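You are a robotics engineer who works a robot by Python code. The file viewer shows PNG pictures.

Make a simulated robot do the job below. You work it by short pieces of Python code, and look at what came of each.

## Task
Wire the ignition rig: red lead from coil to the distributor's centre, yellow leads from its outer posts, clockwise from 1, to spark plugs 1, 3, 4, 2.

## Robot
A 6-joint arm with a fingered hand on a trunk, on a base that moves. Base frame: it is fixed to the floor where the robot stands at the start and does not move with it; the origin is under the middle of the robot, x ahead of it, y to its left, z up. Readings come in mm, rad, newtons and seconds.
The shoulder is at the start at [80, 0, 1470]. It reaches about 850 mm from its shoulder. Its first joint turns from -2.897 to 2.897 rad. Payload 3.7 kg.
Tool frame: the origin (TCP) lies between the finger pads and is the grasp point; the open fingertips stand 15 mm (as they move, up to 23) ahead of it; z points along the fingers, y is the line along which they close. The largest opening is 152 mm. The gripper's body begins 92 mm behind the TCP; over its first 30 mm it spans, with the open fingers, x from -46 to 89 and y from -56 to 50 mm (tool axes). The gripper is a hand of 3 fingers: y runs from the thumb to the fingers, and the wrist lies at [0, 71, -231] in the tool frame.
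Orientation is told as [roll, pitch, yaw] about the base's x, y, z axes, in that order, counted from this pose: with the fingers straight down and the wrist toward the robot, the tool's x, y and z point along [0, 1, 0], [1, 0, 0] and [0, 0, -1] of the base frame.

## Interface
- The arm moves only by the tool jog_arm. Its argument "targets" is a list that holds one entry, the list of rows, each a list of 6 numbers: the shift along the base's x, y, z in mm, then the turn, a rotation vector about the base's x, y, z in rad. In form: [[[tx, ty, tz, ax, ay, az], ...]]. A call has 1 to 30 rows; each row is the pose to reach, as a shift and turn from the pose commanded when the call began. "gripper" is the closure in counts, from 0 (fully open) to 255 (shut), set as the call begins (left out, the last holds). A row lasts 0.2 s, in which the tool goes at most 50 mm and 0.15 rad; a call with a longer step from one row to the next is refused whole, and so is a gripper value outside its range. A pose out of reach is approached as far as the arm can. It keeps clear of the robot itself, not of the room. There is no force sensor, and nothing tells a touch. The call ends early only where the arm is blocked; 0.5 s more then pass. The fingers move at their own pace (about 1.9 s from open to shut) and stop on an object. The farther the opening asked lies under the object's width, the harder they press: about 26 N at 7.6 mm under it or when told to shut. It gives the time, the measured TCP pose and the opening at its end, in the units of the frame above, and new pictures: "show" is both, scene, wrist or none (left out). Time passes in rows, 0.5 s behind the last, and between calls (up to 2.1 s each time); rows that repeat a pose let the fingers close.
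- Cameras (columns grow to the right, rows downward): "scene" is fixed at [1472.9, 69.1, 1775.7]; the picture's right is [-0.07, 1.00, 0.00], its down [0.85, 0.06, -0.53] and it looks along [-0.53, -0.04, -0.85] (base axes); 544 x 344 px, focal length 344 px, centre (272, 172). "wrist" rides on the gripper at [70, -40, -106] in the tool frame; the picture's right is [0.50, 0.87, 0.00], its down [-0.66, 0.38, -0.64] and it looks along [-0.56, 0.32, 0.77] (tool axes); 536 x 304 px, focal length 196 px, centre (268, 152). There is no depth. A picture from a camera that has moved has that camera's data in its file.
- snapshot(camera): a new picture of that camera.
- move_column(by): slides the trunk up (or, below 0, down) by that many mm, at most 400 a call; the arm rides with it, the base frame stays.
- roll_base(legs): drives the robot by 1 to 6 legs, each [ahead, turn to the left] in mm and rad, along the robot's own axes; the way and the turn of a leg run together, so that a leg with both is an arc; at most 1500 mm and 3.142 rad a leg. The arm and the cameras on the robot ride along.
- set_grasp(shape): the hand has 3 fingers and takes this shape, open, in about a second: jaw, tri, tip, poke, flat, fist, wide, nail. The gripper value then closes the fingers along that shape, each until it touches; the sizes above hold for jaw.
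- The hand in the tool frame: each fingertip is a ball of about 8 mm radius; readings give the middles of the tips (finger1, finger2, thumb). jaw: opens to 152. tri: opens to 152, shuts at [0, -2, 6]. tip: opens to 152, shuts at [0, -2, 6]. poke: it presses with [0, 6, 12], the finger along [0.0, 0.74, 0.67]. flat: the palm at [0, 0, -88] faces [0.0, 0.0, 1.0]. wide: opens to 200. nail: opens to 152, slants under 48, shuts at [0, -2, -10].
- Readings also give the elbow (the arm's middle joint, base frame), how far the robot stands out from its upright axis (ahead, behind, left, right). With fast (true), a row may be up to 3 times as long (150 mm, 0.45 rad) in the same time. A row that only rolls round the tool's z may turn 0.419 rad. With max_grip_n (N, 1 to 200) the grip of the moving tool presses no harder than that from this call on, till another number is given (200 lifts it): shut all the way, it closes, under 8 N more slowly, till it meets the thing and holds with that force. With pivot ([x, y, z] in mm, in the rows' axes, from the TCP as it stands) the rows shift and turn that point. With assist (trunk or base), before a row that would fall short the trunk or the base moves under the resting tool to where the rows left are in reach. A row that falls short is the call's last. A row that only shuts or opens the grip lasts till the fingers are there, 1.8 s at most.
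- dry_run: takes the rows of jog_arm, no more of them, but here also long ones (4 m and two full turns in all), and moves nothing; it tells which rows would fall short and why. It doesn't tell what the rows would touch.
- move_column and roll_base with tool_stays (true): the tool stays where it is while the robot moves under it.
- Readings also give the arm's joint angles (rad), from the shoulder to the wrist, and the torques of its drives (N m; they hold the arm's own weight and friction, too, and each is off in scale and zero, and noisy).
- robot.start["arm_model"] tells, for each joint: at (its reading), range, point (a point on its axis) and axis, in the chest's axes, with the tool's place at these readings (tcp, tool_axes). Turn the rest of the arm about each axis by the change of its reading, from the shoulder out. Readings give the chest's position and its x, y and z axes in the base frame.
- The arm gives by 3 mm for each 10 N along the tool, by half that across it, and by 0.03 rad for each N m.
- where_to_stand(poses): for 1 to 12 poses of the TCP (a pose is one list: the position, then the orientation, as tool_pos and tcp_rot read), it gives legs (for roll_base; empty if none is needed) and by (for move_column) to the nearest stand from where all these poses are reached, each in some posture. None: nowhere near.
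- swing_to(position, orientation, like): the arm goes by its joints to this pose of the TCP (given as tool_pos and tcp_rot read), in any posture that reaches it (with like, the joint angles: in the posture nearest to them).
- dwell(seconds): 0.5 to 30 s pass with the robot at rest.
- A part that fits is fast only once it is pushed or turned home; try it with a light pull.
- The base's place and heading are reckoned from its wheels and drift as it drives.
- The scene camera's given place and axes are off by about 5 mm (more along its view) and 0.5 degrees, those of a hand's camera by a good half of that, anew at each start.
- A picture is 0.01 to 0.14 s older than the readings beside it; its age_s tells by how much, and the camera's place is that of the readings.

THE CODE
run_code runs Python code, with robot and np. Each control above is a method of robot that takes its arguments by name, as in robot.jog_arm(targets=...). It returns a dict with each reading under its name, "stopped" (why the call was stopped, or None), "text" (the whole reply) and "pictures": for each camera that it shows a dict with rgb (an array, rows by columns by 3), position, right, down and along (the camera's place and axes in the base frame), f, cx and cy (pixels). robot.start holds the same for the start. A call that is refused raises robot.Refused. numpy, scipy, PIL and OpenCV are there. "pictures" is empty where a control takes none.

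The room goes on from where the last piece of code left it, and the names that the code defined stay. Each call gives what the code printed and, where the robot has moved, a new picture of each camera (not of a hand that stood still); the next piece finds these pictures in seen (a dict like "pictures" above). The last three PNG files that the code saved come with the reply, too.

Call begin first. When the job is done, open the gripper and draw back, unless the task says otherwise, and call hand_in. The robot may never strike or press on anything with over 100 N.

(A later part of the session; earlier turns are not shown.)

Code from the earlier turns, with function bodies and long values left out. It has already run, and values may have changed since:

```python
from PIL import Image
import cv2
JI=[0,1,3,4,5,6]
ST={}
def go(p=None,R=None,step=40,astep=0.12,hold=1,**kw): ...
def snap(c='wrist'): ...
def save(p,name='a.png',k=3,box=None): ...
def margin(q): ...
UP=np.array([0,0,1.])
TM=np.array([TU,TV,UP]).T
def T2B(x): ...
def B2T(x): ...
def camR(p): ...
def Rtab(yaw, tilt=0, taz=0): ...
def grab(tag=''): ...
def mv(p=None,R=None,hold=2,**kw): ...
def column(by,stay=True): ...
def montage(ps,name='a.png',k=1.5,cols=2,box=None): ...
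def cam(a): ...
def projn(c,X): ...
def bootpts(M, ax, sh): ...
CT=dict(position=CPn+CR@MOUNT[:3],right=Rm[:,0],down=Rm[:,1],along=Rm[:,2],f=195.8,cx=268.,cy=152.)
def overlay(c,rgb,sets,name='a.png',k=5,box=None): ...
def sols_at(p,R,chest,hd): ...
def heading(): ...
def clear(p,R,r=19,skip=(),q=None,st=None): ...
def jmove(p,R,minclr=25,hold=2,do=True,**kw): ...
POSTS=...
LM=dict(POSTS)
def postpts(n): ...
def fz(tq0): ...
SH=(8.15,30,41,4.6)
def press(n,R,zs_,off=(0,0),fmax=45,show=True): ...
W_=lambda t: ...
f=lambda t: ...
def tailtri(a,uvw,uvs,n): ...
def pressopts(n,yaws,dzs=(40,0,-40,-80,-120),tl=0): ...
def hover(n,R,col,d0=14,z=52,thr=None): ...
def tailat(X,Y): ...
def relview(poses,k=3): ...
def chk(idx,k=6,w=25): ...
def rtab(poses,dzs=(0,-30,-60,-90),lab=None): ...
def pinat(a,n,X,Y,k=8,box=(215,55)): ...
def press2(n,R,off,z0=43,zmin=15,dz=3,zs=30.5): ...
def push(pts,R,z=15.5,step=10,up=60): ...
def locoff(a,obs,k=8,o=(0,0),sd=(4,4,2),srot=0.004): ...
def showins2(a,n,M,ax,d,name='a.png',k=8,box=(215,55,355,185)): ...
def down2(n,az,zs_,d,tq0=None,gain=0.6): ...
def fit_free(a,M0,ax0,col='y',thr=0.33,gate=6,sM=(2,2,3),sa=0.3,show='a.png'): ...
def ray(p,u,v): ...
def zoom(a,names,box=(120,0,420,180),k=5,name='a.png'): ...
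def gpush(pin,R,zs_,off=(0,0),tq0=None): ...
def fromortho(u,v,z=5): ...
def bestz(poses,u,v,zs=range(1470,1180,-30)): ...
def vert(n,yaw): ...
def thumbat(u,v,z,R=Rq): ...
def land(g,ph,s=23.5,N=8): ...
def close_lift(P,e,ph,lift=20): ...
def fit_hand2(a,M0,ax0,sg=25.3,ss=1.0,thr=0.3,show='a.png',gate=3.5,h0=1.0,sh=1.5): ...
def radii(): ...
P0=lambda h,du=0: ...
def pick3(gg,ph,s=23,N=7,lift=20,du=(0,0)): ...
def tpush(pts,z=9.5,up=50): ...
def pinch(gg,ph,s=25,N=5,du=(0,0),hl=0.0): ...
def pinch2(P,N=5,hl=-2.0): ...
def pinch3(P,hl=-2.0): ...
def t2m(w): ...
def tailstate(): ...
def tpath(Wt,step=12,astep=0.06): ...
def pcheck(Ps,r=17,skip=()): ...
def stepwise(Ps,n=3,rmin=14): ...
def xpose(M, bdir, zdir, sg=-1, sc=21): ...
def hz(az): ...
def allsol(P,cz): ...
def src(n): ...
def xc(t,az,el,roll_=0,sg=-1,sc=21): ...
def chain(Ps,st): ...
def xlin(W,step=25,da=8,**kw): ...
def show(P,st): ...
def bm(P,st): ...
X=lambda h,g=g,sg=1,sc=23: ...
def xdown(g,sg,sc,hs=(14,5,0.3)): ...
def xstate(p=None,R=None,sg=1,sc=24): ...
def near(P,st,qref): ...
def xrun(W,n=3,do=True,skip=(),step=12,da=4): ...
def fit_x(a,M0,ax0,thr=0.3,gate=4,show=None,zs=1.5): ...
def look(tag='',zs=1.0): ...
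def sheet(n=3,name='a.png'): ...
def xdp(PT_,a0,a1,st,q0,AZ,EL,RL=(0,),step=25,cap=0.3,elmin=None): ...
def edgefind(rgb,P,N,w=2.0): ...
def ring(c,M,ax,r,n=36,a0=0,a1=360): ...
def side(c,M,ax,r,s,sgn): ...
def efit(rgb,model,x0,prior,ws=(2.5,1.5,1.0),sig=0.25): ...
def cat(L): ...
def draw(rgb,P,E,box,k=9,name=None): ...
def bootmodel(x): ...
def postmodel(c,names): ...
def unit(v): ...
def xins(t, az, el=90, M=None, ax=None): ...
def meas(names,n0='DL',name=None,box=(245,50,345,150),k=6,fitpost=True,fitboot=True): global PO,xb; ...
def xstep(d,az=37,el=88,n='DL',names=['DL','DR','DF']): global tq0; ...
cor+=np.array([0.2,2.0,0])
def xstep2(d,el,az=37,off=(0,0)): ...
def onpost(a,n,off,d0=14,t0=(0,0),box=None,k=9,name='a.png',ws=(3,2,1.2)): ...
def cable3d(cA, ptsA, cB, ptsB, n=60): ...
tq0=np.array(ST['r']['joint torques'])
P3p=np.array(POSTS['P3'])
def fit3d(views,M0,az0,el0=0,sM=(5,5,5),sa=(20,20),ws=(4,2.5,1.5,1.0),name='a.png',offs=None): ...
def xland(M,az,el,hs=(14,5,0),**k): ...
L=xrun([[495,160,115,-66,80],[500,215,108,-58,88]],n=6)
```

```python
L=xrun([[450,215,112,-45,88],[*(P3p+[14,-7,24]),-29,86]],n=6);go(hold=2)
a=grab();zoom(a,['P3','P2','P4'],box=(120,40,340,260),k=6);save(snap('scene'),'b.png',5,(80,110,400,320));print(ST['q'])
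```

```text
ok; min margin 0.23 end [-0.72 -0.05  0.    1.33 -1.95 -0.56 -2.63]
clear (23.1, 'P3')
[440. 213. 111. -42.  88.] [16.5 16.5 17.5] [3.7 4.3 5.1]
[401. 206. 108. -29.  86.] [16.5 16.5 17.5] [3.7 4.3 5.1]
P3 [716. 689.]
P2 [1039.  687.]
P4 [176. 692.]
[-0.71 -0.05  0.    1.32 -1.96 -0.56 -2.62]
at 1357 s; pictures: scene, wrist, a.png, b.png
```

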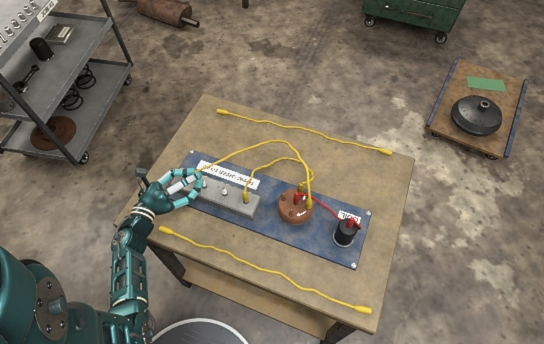

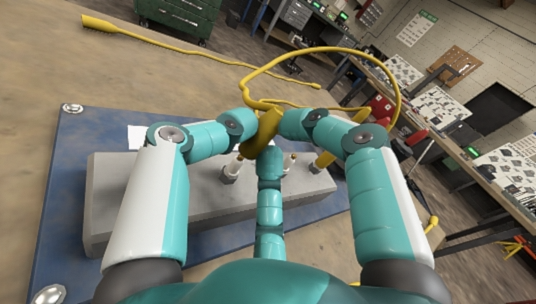

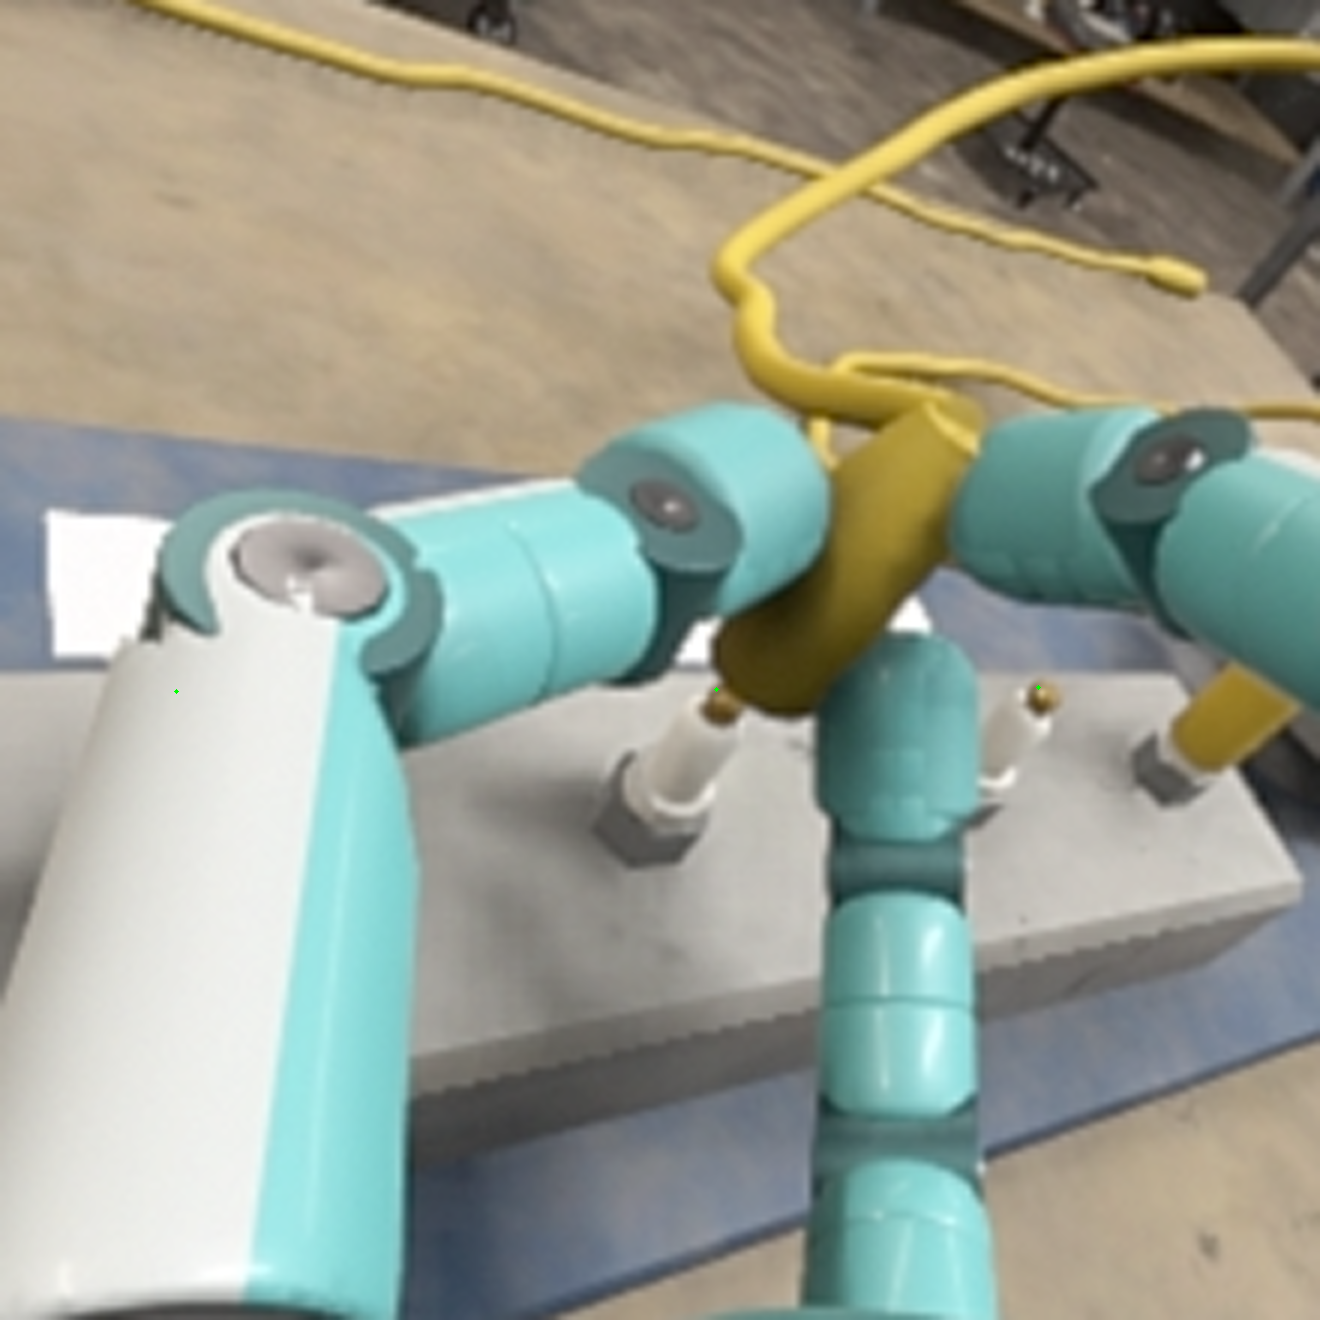

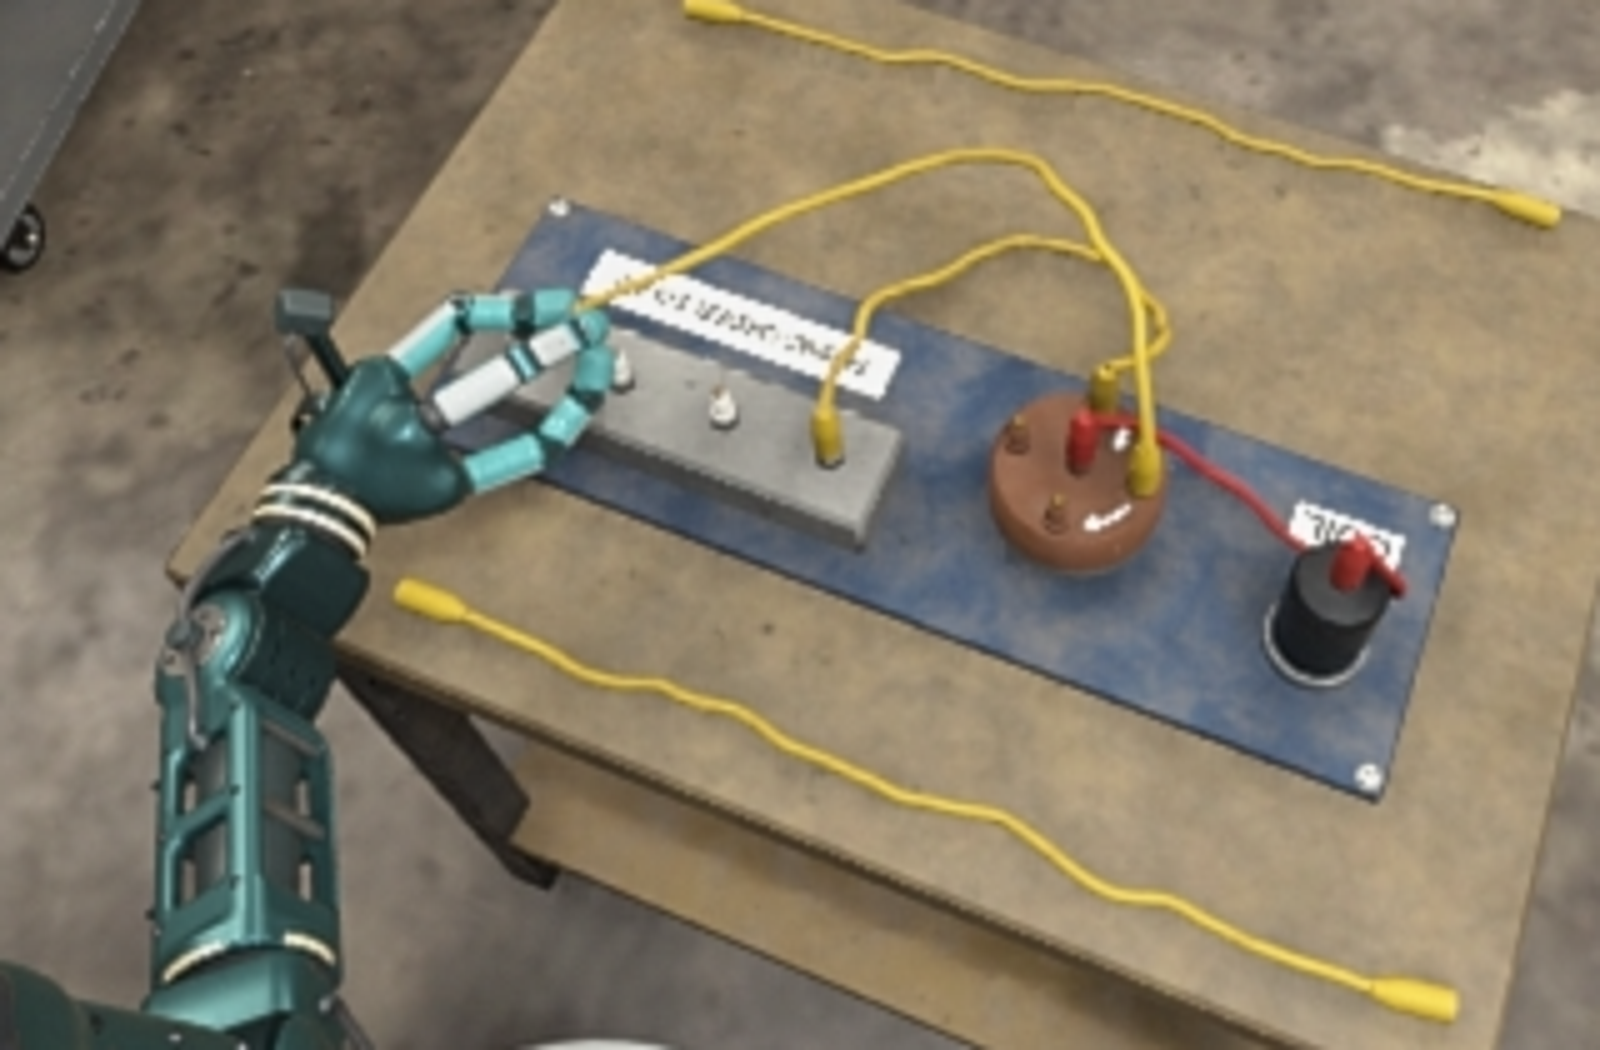

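```python
print(LM)
def tiles(a,names,off=np.zeros(3),w=14,k=14,name='a.png'):
    c=cam(a);L=[];org={}
    for n in names:
        x=projn(c,T2B(np.array(LM[n])+off))[0];b=x.astype(int)-w;org[n]=b
        im=np.asarray(Image.fromarray(a['rgb']).crop((b[0],b[1],b[0]+2*w,b[1]+2*w)).resize((2*w*k,2*w*k),Image.BICUBIC)).copy()
        p=((x-b)*k);cv2.circle(im,tuple(p.astype(int)),3,(0,255,0),-1);cv2.putText(im,'%s %d,%d'%(n,p[0]+len(L)*2*w*k,p[1]),(5,20),0,0.7,(0,255,0),2);L.append(im)
    Image.fromarray(np.hstack(L)).save(name);ST['tiles']=(a,list(names),org,w,k)
def tileoff(obs,**k_):
    a,names,org,w,k=ST['tiles']
    return locoff(a,{n:org[n]+(np.array(xy)-[names.index(n)*2*w*k,0])/k for n,xy in obs.items()},k=1,**k_)
LM.setdefault('sNR',(266,93,10));LM.setdefault('sFR',(436,93,10))
tiles(a,['P3','P2','sNR'])
def bm2(x):
    M=x[:3];ax=unit([1,x[3],x[4]]);e1=unit(np.cross(ax,M-CT['position']));e2=np.cross(ax,e1);a0,a1=((10,170) if e2@(M-CT['position'])<0 else (190,350))
    return cat([ring(CT,M,ax,8.15,14,a0,a1),side(CT,M,ax,8.15,np.arange(2,28,2.),1),side(CT,M,ax,8.15,[1,2,3,4,27,29],-1),ring(CT,M+ax*41,ax,4.3,6,a0,a1)])
xb,sd,P,E,rms=efit(a['rgb'],bm2,np.array([-20.9,-7.2,5.3,0.08,0]),np.array([2,1.5,1.0,0.08,0.08]));print(xb,sd,rms,ST['r']['fingertips'])
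draw(a['rgb'],P,E,(225,95,300,170),12,'b.png')
```

```text
{'CO': (373.1, 643, 127.3), 'DC': (353.05, 489.2, 117.2), 'DF': (390, 489.2, 107), 'DL': (353.1, 526.2, 107), 'DN': (316.1, 489.2, 107), 'DR': (353.05, 452.2, 107), 'P1': (387.1, 349.1, 84), 'P2': (387.1, 281.1, 84), 'P3': (387.1, 213.1, 84), 'P4': (387.1, 145.1, 84), 'sNL': (269, 692.5, 10)}
[-24.73  -6.08   9.18   0.11   0.08] [0.87 0.23 0.76 0.01 0.03] 0.296895199720448 [[14.8, 7.4, 3.7], [-14.4, 8.1, 4.3], [0.0, -17.5, 5.1]]
at 1357 s; pictures: a.png, b.png
```

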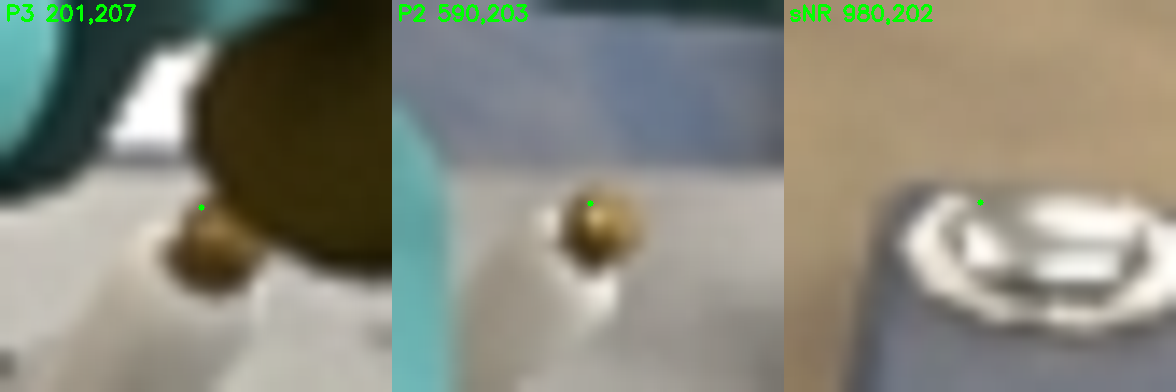

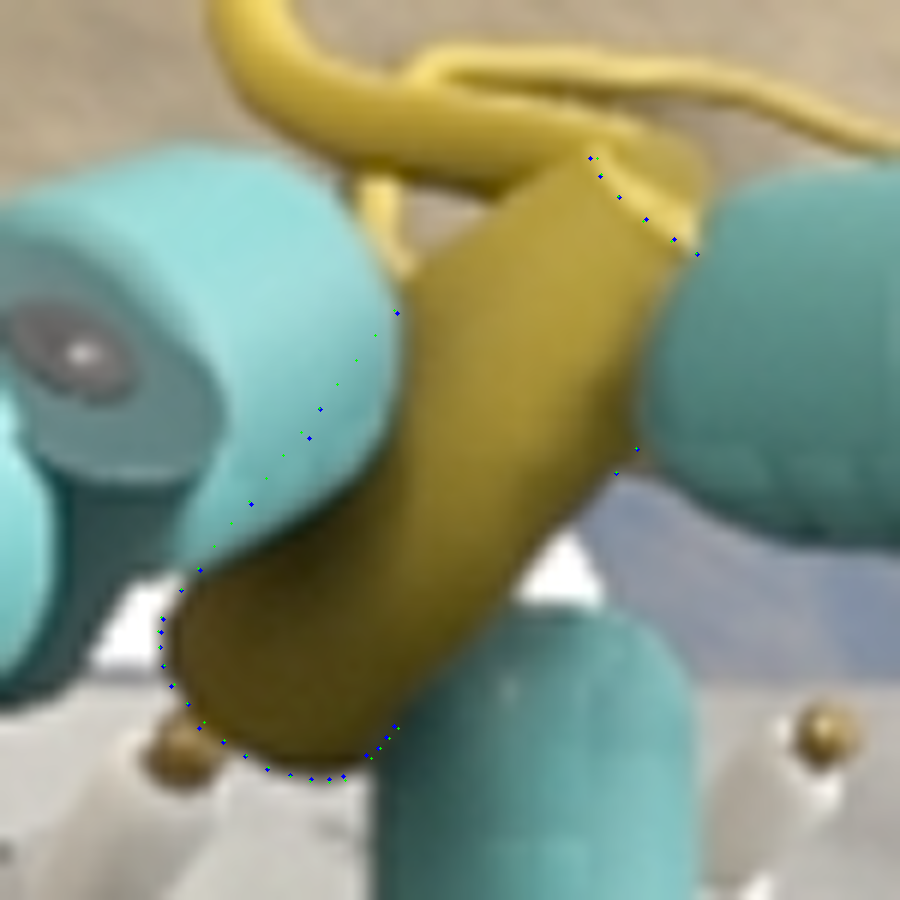

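```python
def bm2(x):
    M=x[:3];ax=unit([1,x[3],x[4]]);e1=unit(np.cross(ax,M-CT['position']));e2=np.cross(ax,e1);a0,a1=((10,170) if e2@(M-CT['position'])<0 else (190,350))
    e=np.cross(ax,unit(np.cross(ax,unit(M-CT['position']))))
    tp_=projn(CT,[M+ax*s_+unit(np.cross(ax,M-CT['position']))*(8.15-(s_-30)*3.55/11) for s_ in (32,34,36,38,40)]);T=unit(tp_[-1]-tp_[0])
    return cat([ring(CT,M,ax,8.15,14,a0,a1),side(CT,M,ax,8.15,np.arange(15,28,1.5),-1),side(CT,M,ax,8.15,[29],1),(tp_,np.tile(T[::-1]*[1,-1],(5,1))),ring(CT,M+ax*41,ax,4.3,6,a0,a1)])
xb,sd,P,E,rms=efit(a['rgb'],bm2,np.array([-20.9,-7.2,5.0,0.08,0]),np.array([2,1.5,0.7,0.08,0.05]));print(xb,sd,rms)
draw(a['rgb'],P,E,(225,95,300,170),12,'b.png')
PO=tileoff({'P3':(222,235),'P2':(607,217)});print(PO)
HM,HA=xb[:3].copy(),unit([1,xb[3],xb[4]])
mv(*xins(P3p+PO+[9,-7,9],-28,87),hold=3,step=5,astep=0.04);a2=grab();tiles(a2,['P3','P2'],PO,k=16);print((ST['p']-ST['cp'])@TM)
```

```text
[-22.48  -6.76   7.17   0.07   0.02] [0.62 0.26 0.58 0.01 0.02] 0.23565338755492288
offset [ 1.79  0.86 -0.14] +- [0.72 0.87 0.94] res px [-0.01 -0.22  0.    0.26]
[ 1.79  0.86 -0.14]
[ 0.5   0.74 -0.4 ]
at 1359 s; pictures: scene, wrist, b.png, a.png
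```

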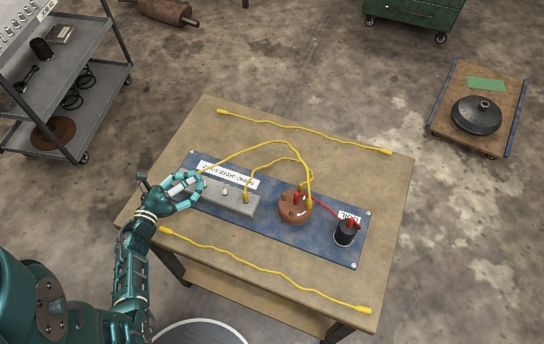

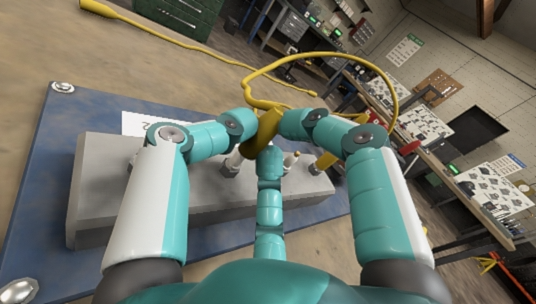

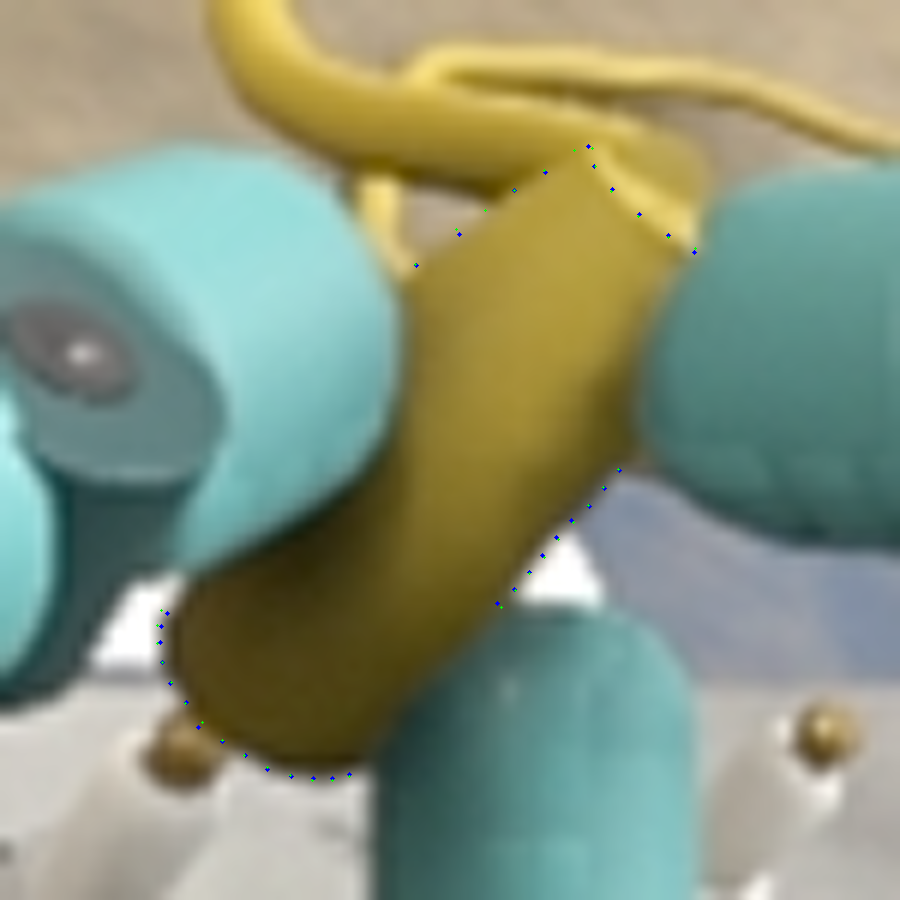

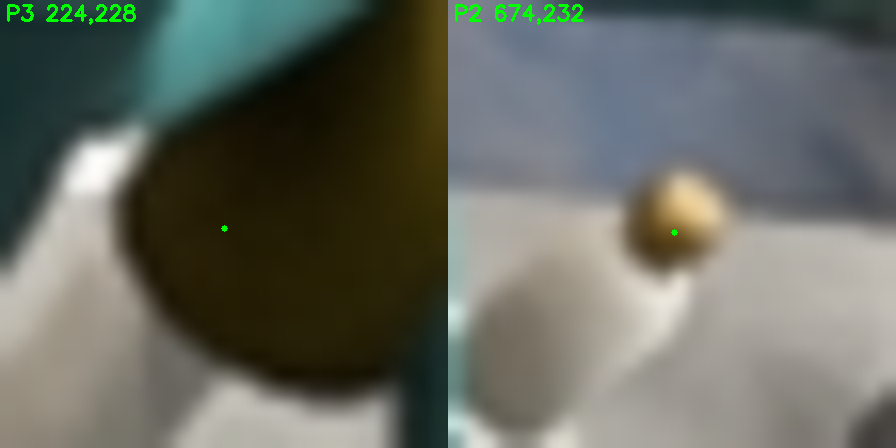

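```python
HM=np.array([-21.6,-7.1,6.0]);HA=unit([1,0.07,0.015]);L=[];TV_=[]
for d in ([0,0,17],[1,9,13]):
    mv(*xins(P3p+PO+d,-28,87),hold=3,step=5,astep=0.04);a=grab();tiles(a,['P3','P2'],PO,k=16,name='t.png');L.append(np.asarray(Image.open('t.png')));TV_.append(ST['tiles']);print((ST['p']-ST['cp'])@TM)
Image.fromarray(np.vstack(L)).save('a.png');import os;os.remove('t.png')
```

```text
[ 0.46  2.12 -1.1 ]
[ 0.26  2.17 -0.7 ]
at 1362 s; pictures: scene, wrist, a.png
```

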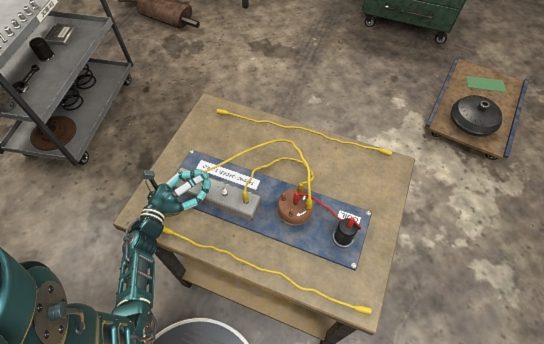

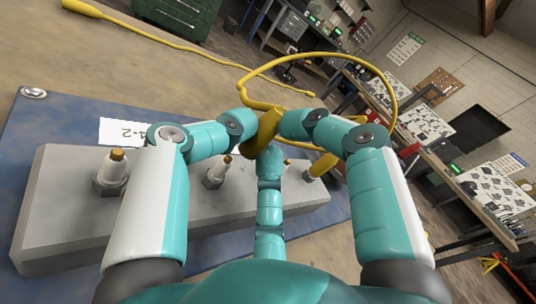

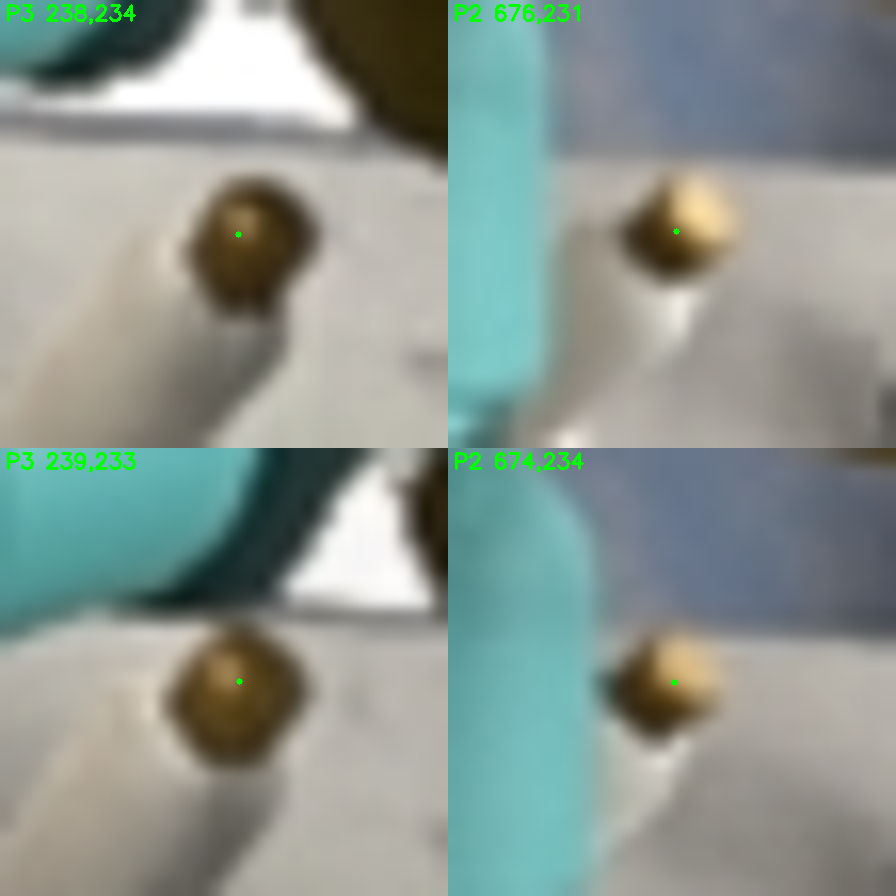

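```python
O=[]
for t_,obs in zip(TV_,({'P3':(263,226),'P2':(694,215)},{'P3':(249,227),'P2':(681,222)})):
    ST['tiles']=t_;O.append(tileoff(obs))
PO=(O[0]+O[1]+PO*0.5)/2.5;print(PO)
def relm(a,n,PO):
    c=cam(a);Rw=camR(c)@camR(CT).T;tw=c['position']-Rw@CT['position'];return B2T(Rw@HM+tw)-POSTS[n]-PO,Rw,tw
def xgo(n,ds,az,el,PO,box=(205,110,305,200),servo=-3,Fmax=15):
    global cor,tq0
    out=[]
    for d in ds:
        mv(*xins(np.array(POSTS[n])+PO+cor+[0,0,d],az,el),hold=2,step=3,astep=0.03);a=grab();c=cam(a)
        if tq0 is None:tq0=np.array(ST['r']['joint torques'])
        rel,Rw,tw=relm(a,n,PO);F=fz(tq0)
        print('d',d,'rel',rel.round(1),'err',((ST['p']-ST['cp'])@TM).round(1),'F',F.round(1),radii())
        sets=[(bootpts(HM,HA,SH)@Rw.T+tw,(0,255,0),True)]+[(p+TM@PO,(0,255,255),True) for p in postpts(n)]
        out.append(overlay(c,(255*(a['rgb']/255.)**0.7).astype(np.uint8),sets,None,6,box))
        if d>servo:cor[:2]=np.clip(cor[:2]-0.6*rel[:2],-4,4)
        if np.linalg.norm(F)>Fmax or radii()[2]<15:break
    while len(out)%3:out.append(out[0]*0)
    Image.fromarray(np.vstack([np.hstack(out[i:i+3]) for i in range(0,len(out),3)])).save('a.png')
cor=np.array([-0.3,-1.0,0]);tq0=None
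xgo('P3',[10,6,3,0,-3,-6],-28,88,PO)
```

```text
offset [1.52 2.04 0.52] +- [0.66 0.84 0.87] res px [ 0.01 -0.2  -0.03  0.26]
offset [1.51 1.3  0.19] +- [0.64 0.74 0.81] res px [ 0.01 -0.15 -0.02  0.19]
[1.57 1.51 0.26]
d 10 rel [0.3 1.1 8.9] err [ 0.8  2.5 -1.6] F [0. 0. 0.] [16.5 16.8 17.5]
d 6 rel [-0.9  0.6  3.6] err [-0.2  3.5 -2.7] F [ 0.5 -0.2  0. ] [16.5 16.9 17.5]
d 3 rel [0.7 0.2 1. ] err [-0.7  3.1 -2. ] F [ 0.3 -0.1 -0. ] [16.5 17.4 17.5]
d 0 rel [ 0.4 -0.9 -1.3] err [ 0.8  1.9 -1.1] F [-0.  -0.2 -0.1] [16.5 15.9 17.5]
d -3 rel [-1.1  0.5 -3.3] err [-0.9  2.3 -0.7] F [ 1.8 -0.6  0.6] [15.6 17.  17.5]
d -6 rel [-0.2  1.  -6.5] err [-0.3  3.2 -0.4] F [ 1.7 -0.9  1.3] [14.9 17.  17.5]
at 1370 s; pictures: scene, wrist, a.png
```

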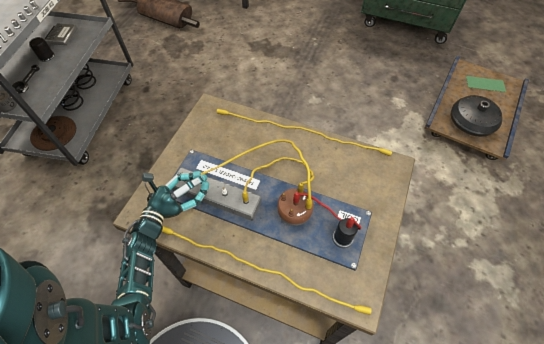

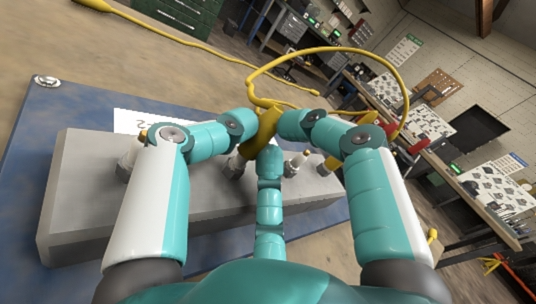

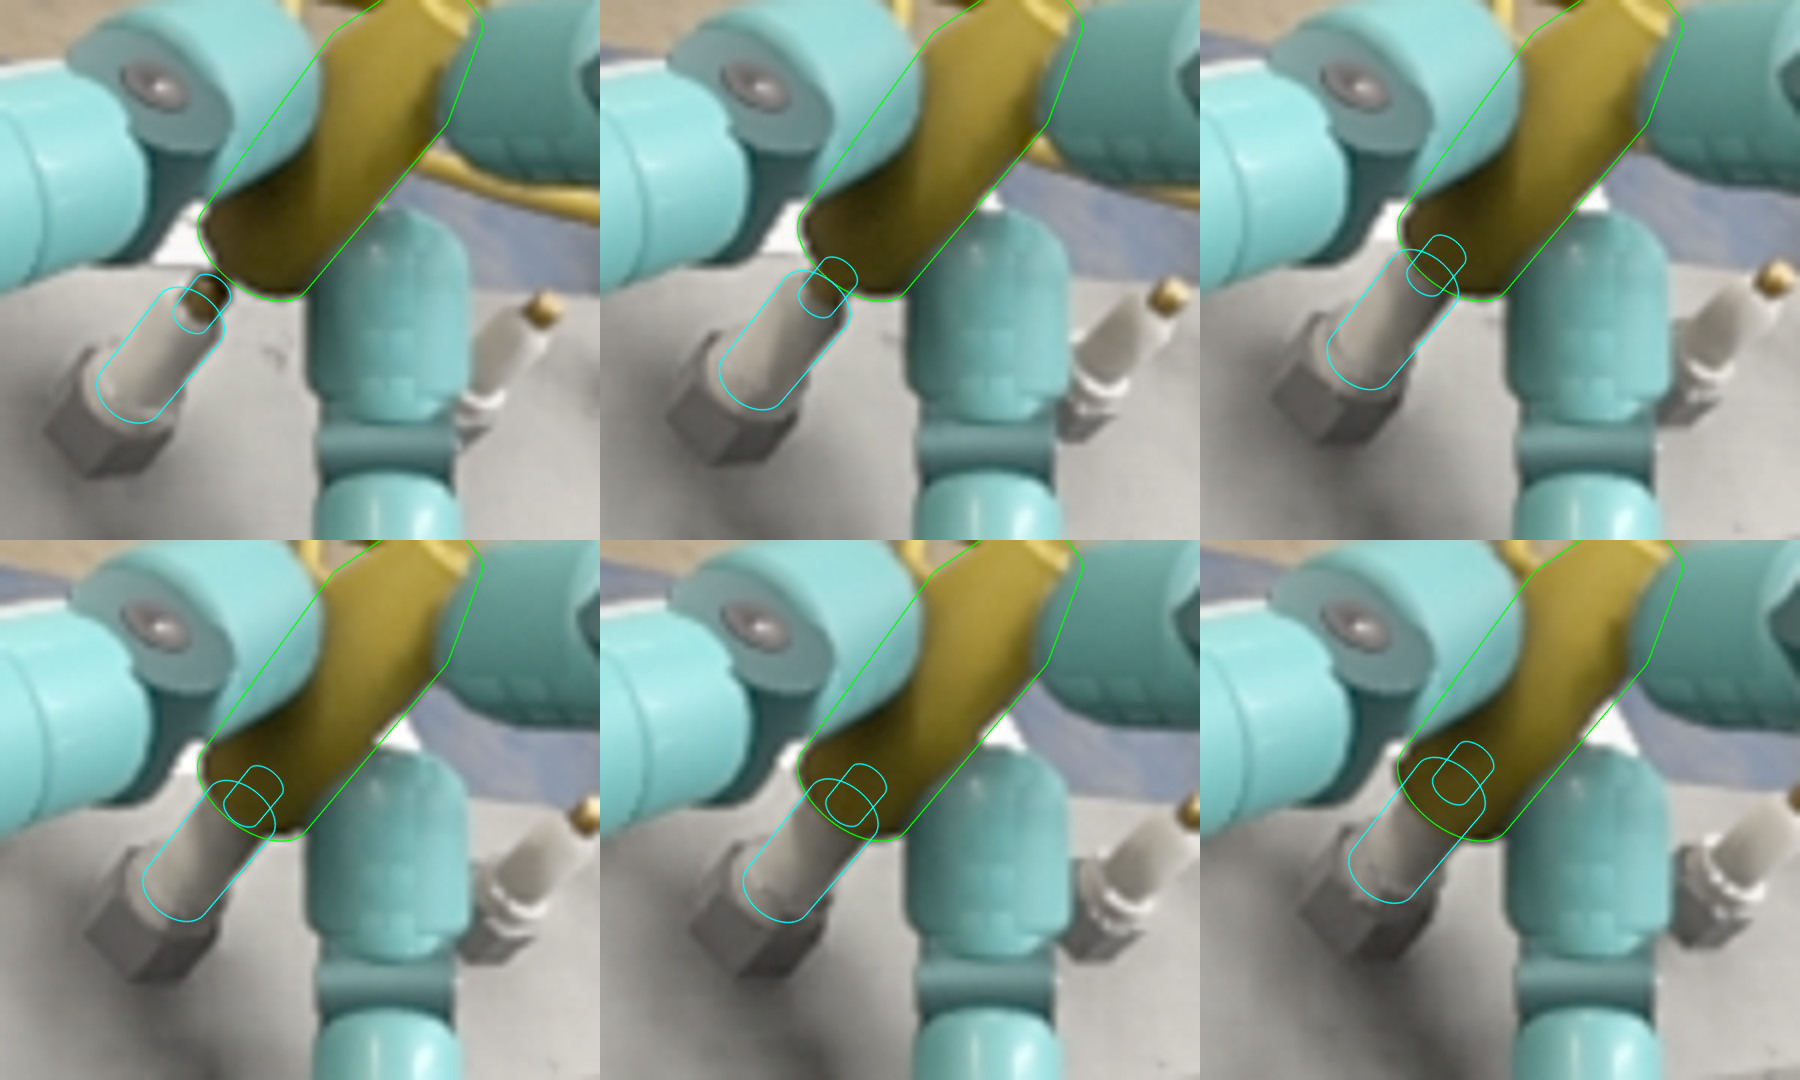

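```python
cor+=np.array([0.7,-0.6,0])
xgo('P3',[-9,-12,-15,-18,-21],-28,88,PO,Fmax=12)
```

```text
d -9 rel [ 0.3 -0.4 -8. ] err [0.7 3.1 0.4] F [ 2.2 -0.5  3.5] [15.3 17.  17.5]
d -12 rel [ 0.5 -0.9 -9.7] err [1.2 1.3 2.1] F [ 2.1 -0.5  5.9] [15.5 17.  17.5]
d -15 rel [  1.   -1.2 -13.2] err [1.3 2.3 1.9] F [ 3.9 -0.9  5.9] [15.5 17.  17.5]
d -18 rel [  1.2  -0.8 -13.1] err [2.2 2.  4.5] F [ 4.7 -1.6 10.1] [15.5 15.1 17.5]
d -21 rel [  0.8  -0.7 -15.2] err [0.7 1.8 5.4] F [ 5.8 -1.6 12.9] [15.5 14.5 17.5]
at 1376 s; pictures: scene, wrist, a.png
```

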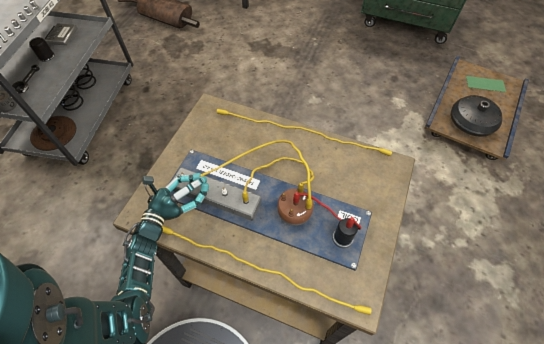

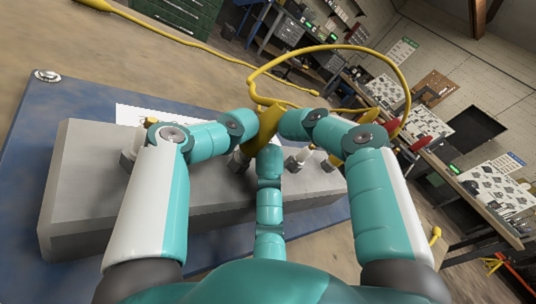

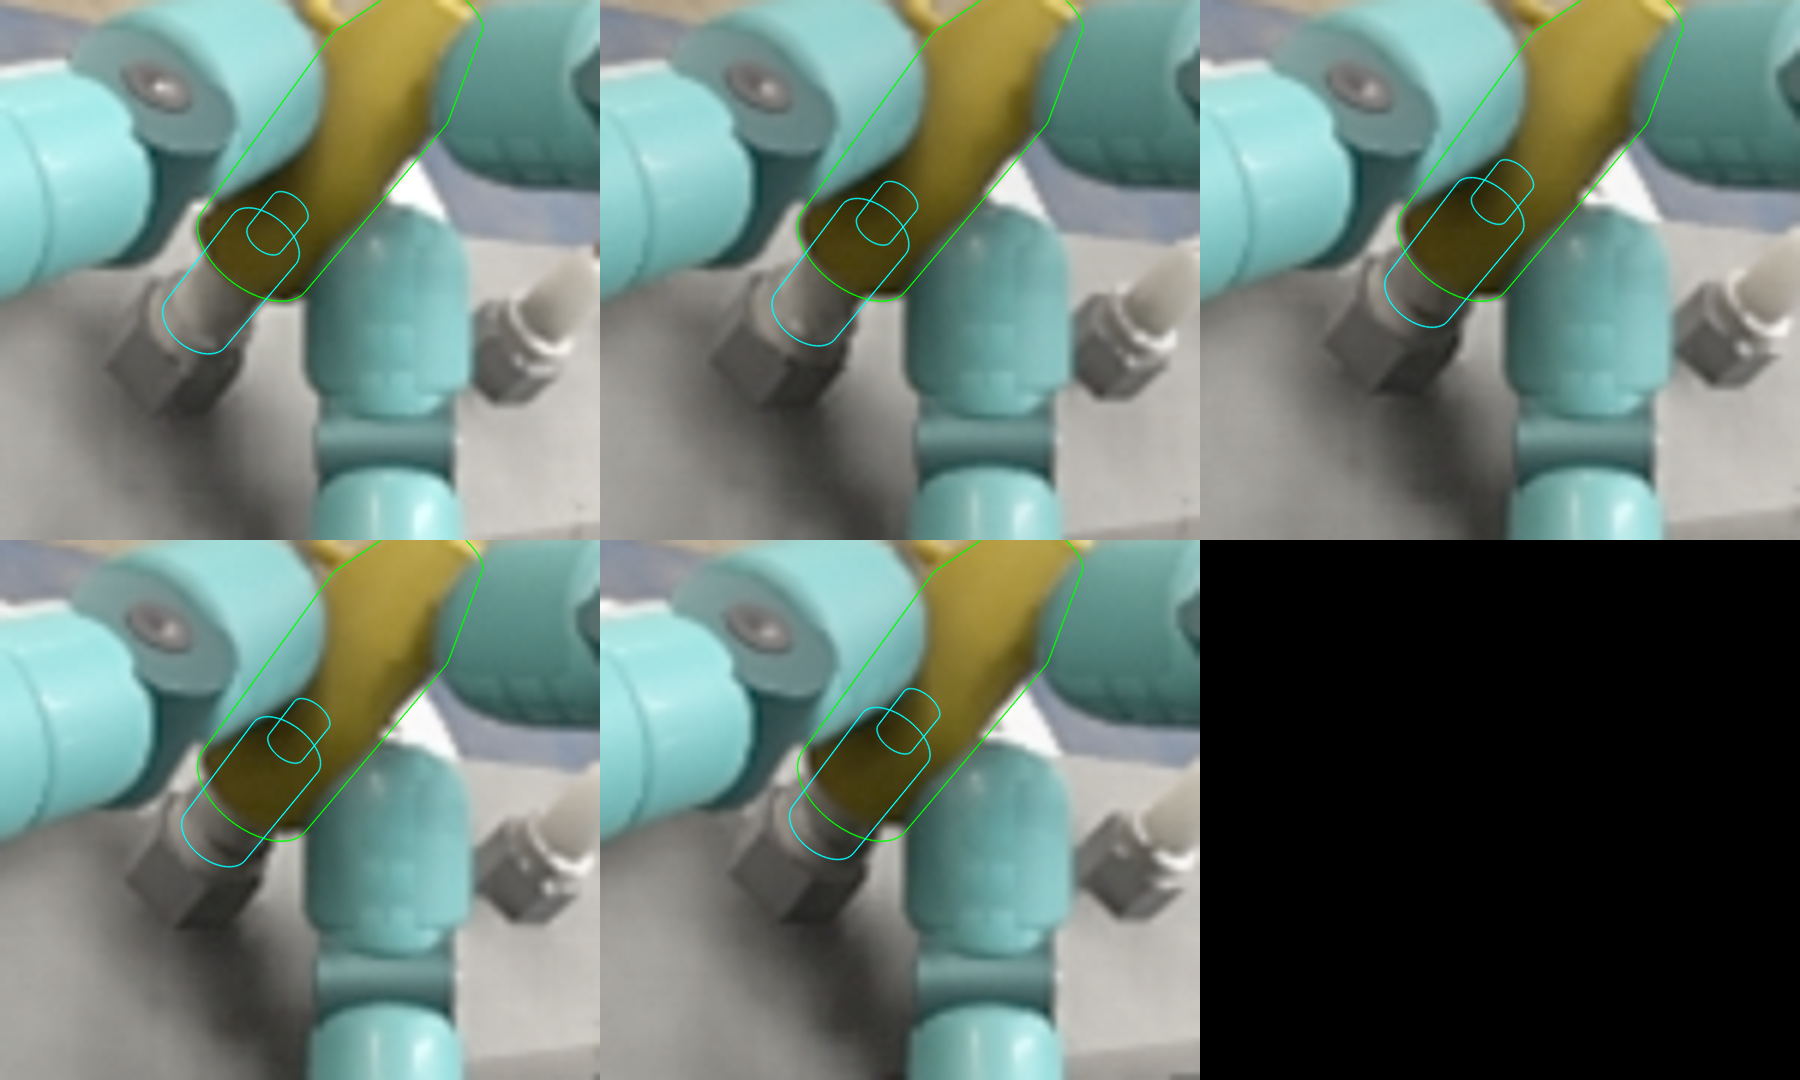

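```python
def xrelease(n,az,el,PO,d0=-14.5):
    base=np.array(POSTS[n])+PO+cor;L=[]
    mv(*xins(base+[0,0,d0],az,el),hold=1,step=3);print(fz(tq0))
    go(gripper=255,max_grip_n=4,hold=1);go(gripper=226,hold=1)
    mv(*xins(base+[0,0,d0+3],az,el),hold=2,step=3,gripper=216,max_grip_n=200);L.append(grab());print(radii())
    mv(*xins(base+[0,0,d0+9],az,el),hold=2,step=3,gripper=202);L.append(grab());print(radii())
    mv(*xins(base+[0,0,d0+13]+hz(az)*10,az,el),hold=0,step=4)
    mv(*xins(base+[0,0,d0+26]+hz(az)*28,az,el),hold=2,step=7);L.append(grab())
    montage(L,'a.png',4.5,3,(200,70,330,200))
xrelease('P3',-28,88,PO);save(snap('scene'),'b.png',5,(80,110,400,320))
```

```text
[ 3.3  -1.33  3.29]
[15.9 18.7 20.3]
[22.1 23.  23.2]
at 1383 s; pictures: scene, wrist, a.png, b.png
```

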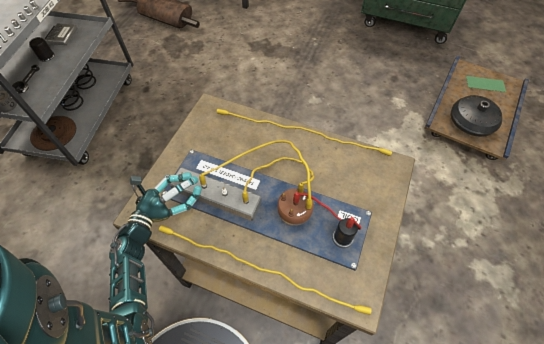

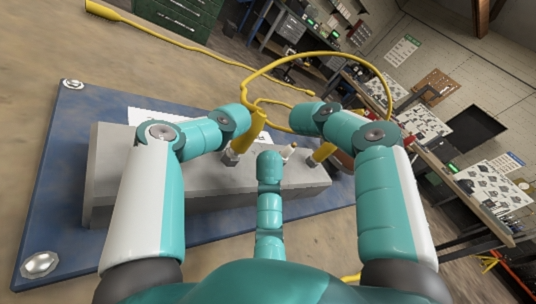

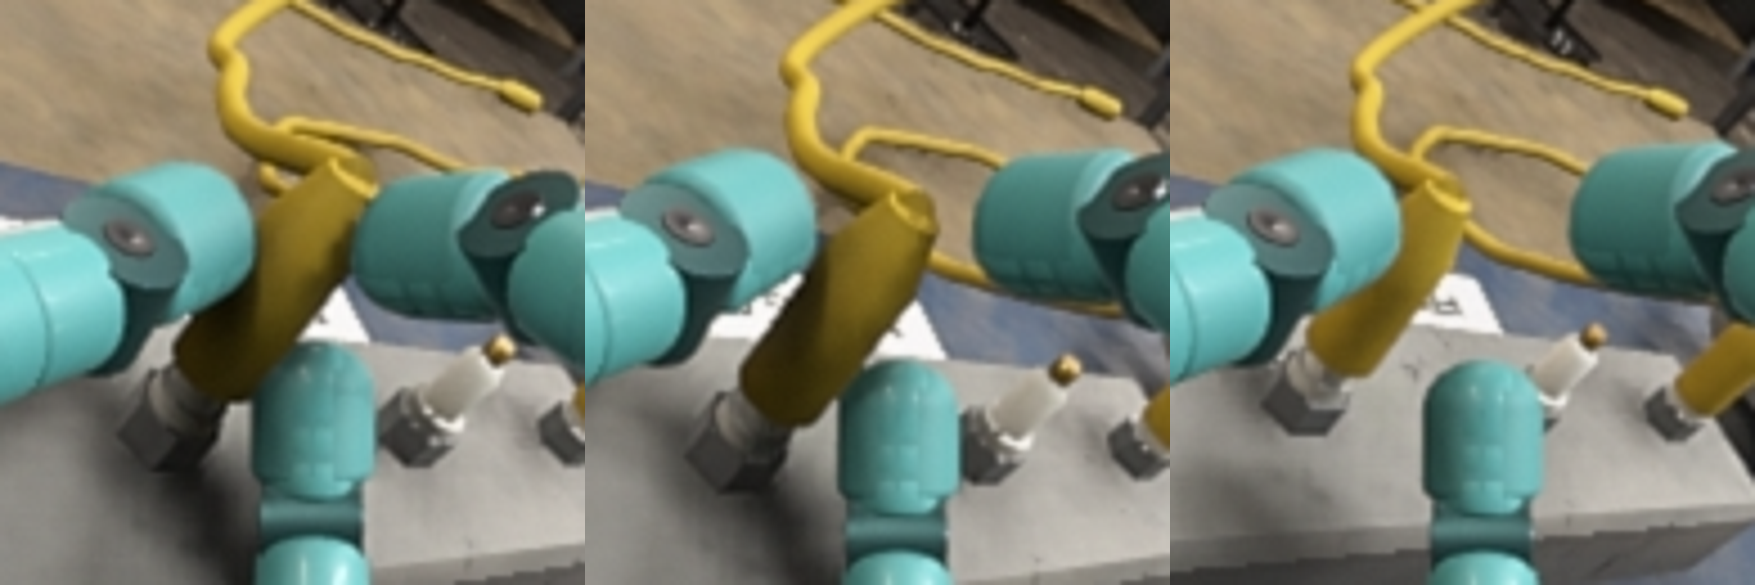

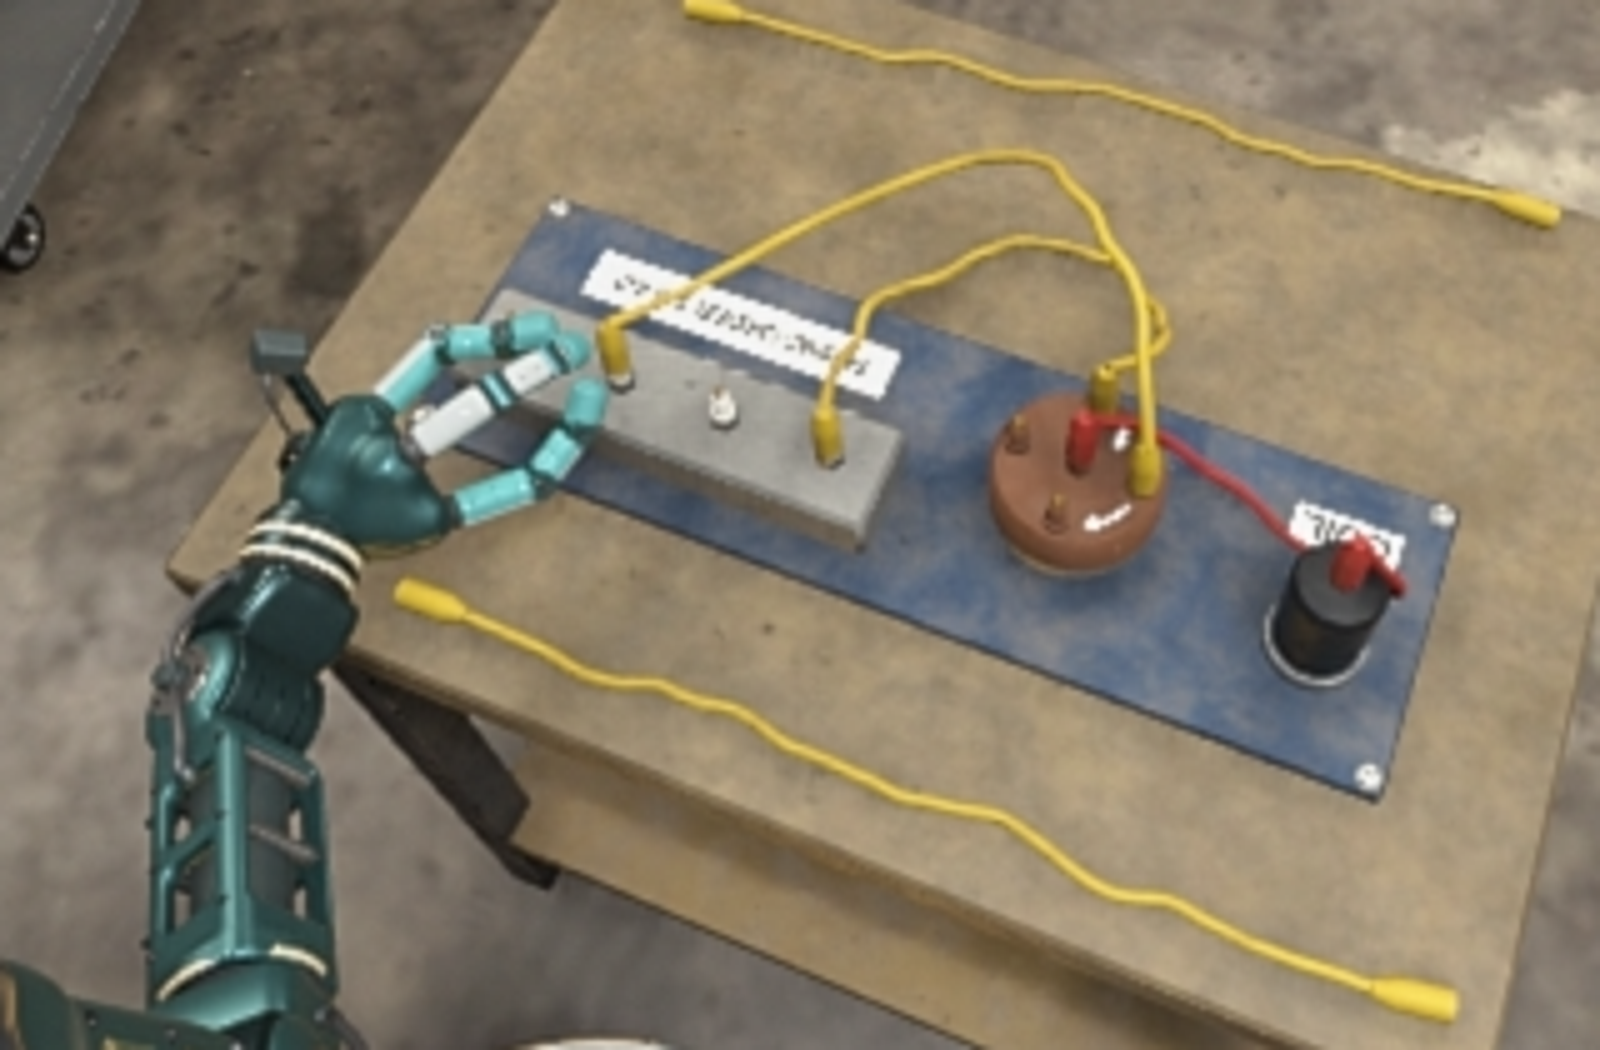

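```python
def vopts(n,yaws,czs=None):
    pc=np.array(POSTS[n])
    for yaw in yaws:
        print('yaw',yaw,clear(T2B(pc+[0,0,10]),Rtab(yaw),24,skip=(n,)),[(cz,[(round(min(margin(q),abs(q[5])-.1),2),q[JI][3:].round(1).tolist()) for z in (0,80) for q in sols_at(T2B(pc+[0,0,z]),Rtab(yaw),np.r_[ST['chest'][:2],cz],heading()) if abs(q[0])<2 and q[5]<0]) for cz in (czs or [ST['chest'][2]])])
vopts('P3',(-1.5,-1.3,-1.1,0.3,0.6),(1415,1470))
```

```text
yaw -1.5 (21.9, 'P2', 26) [(1415, [(np.float64(0.17), [-0.7, -1.8, -1.4])]), (1470, [(np.float64(0.37), [-0.7, -1.6, -1.2]), (np.float64(0.1), [-0.7, -1.9, -1.4])])]
yaw -1.3 (23.8, 'P2', 26) [(1415, [(np.float64(0.26), [-0.7, -1.7, -1.5]), (np.float64(0.05), [-0.8, -2.0, -1.7])]), (1470, [(np.float64(0.44), [-0.7, -1.6, -1.4]), (np.float64(0.19), [-0.7, -1.8, -1.6])])]
yaw -1.1 (27.8, 'P2', 26) [(1415, [(np.float64(0.36), [-0.7, -1.6, -1.7]), (np.float64(0.15), [-0.7, -1.9, -1.9])]), (1470, [(np.float64(0.53), [-0.7, -1.5, -1.6]), (np.float64(0.29), [-0.7, -1.7, -1.8])])]
yaw 0.3 (23.2, 'P2', 2) [(1415, []), (1470, [])]
yaw 0.6 (21.9, 'P2', 2) [(1415, [(np.float64(0.29), [0.3, -1.2, 2.7]), (np.float64(0.21), [0.3, -1.5, 2.8])]), (1470, [(np.float64(0.35), [0.3, -1.0, 2.6]), (np.float64(0.26), [0.3, -1.3, 2.7])])]
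at 1383 s; pictures: none, as the robot has not moved
```

```python
column(1468-ST['chest'][2],stay=False)
Rv=Rtab(-1.3)
jmove(T2B(P3p+[50,-25,105]),Rv,gripper=188)
mv(T2B(P3p+[0,0,62]),Rv,hold=3,step=15);a=grab();save(a,'b.png',5,(170,20,370,200))
tiles(a,['P2','P4'],k=14);print((ST['p']-ST['cp'])@TM)
```

```text
Traceback (most recent call last):
  File "code275", line 3, in <module>
    jmove(T2B(P3p+[50,-25,105]),Rv,gripper=188)
    ~~~~~^^^^^^^^^^^^^^^^^^^^^^^^^^^^^^^^^^^^^^
  File "code23", line 47, in jmove
    Ps,Q=jpath(p,R);cl=min(clear(a,b,currad(),q=q) for (a,b),q in zip(Ps,Q))
         ~~~~~^^^^^
  File "code23", line 38, in jpath
    if not so: raise Exception('no IK')
               ^^^^^^^^^^^^^^^^^^^^^^^^
Exception: no IK
at 1384 s; pictures: scene, wrist
```

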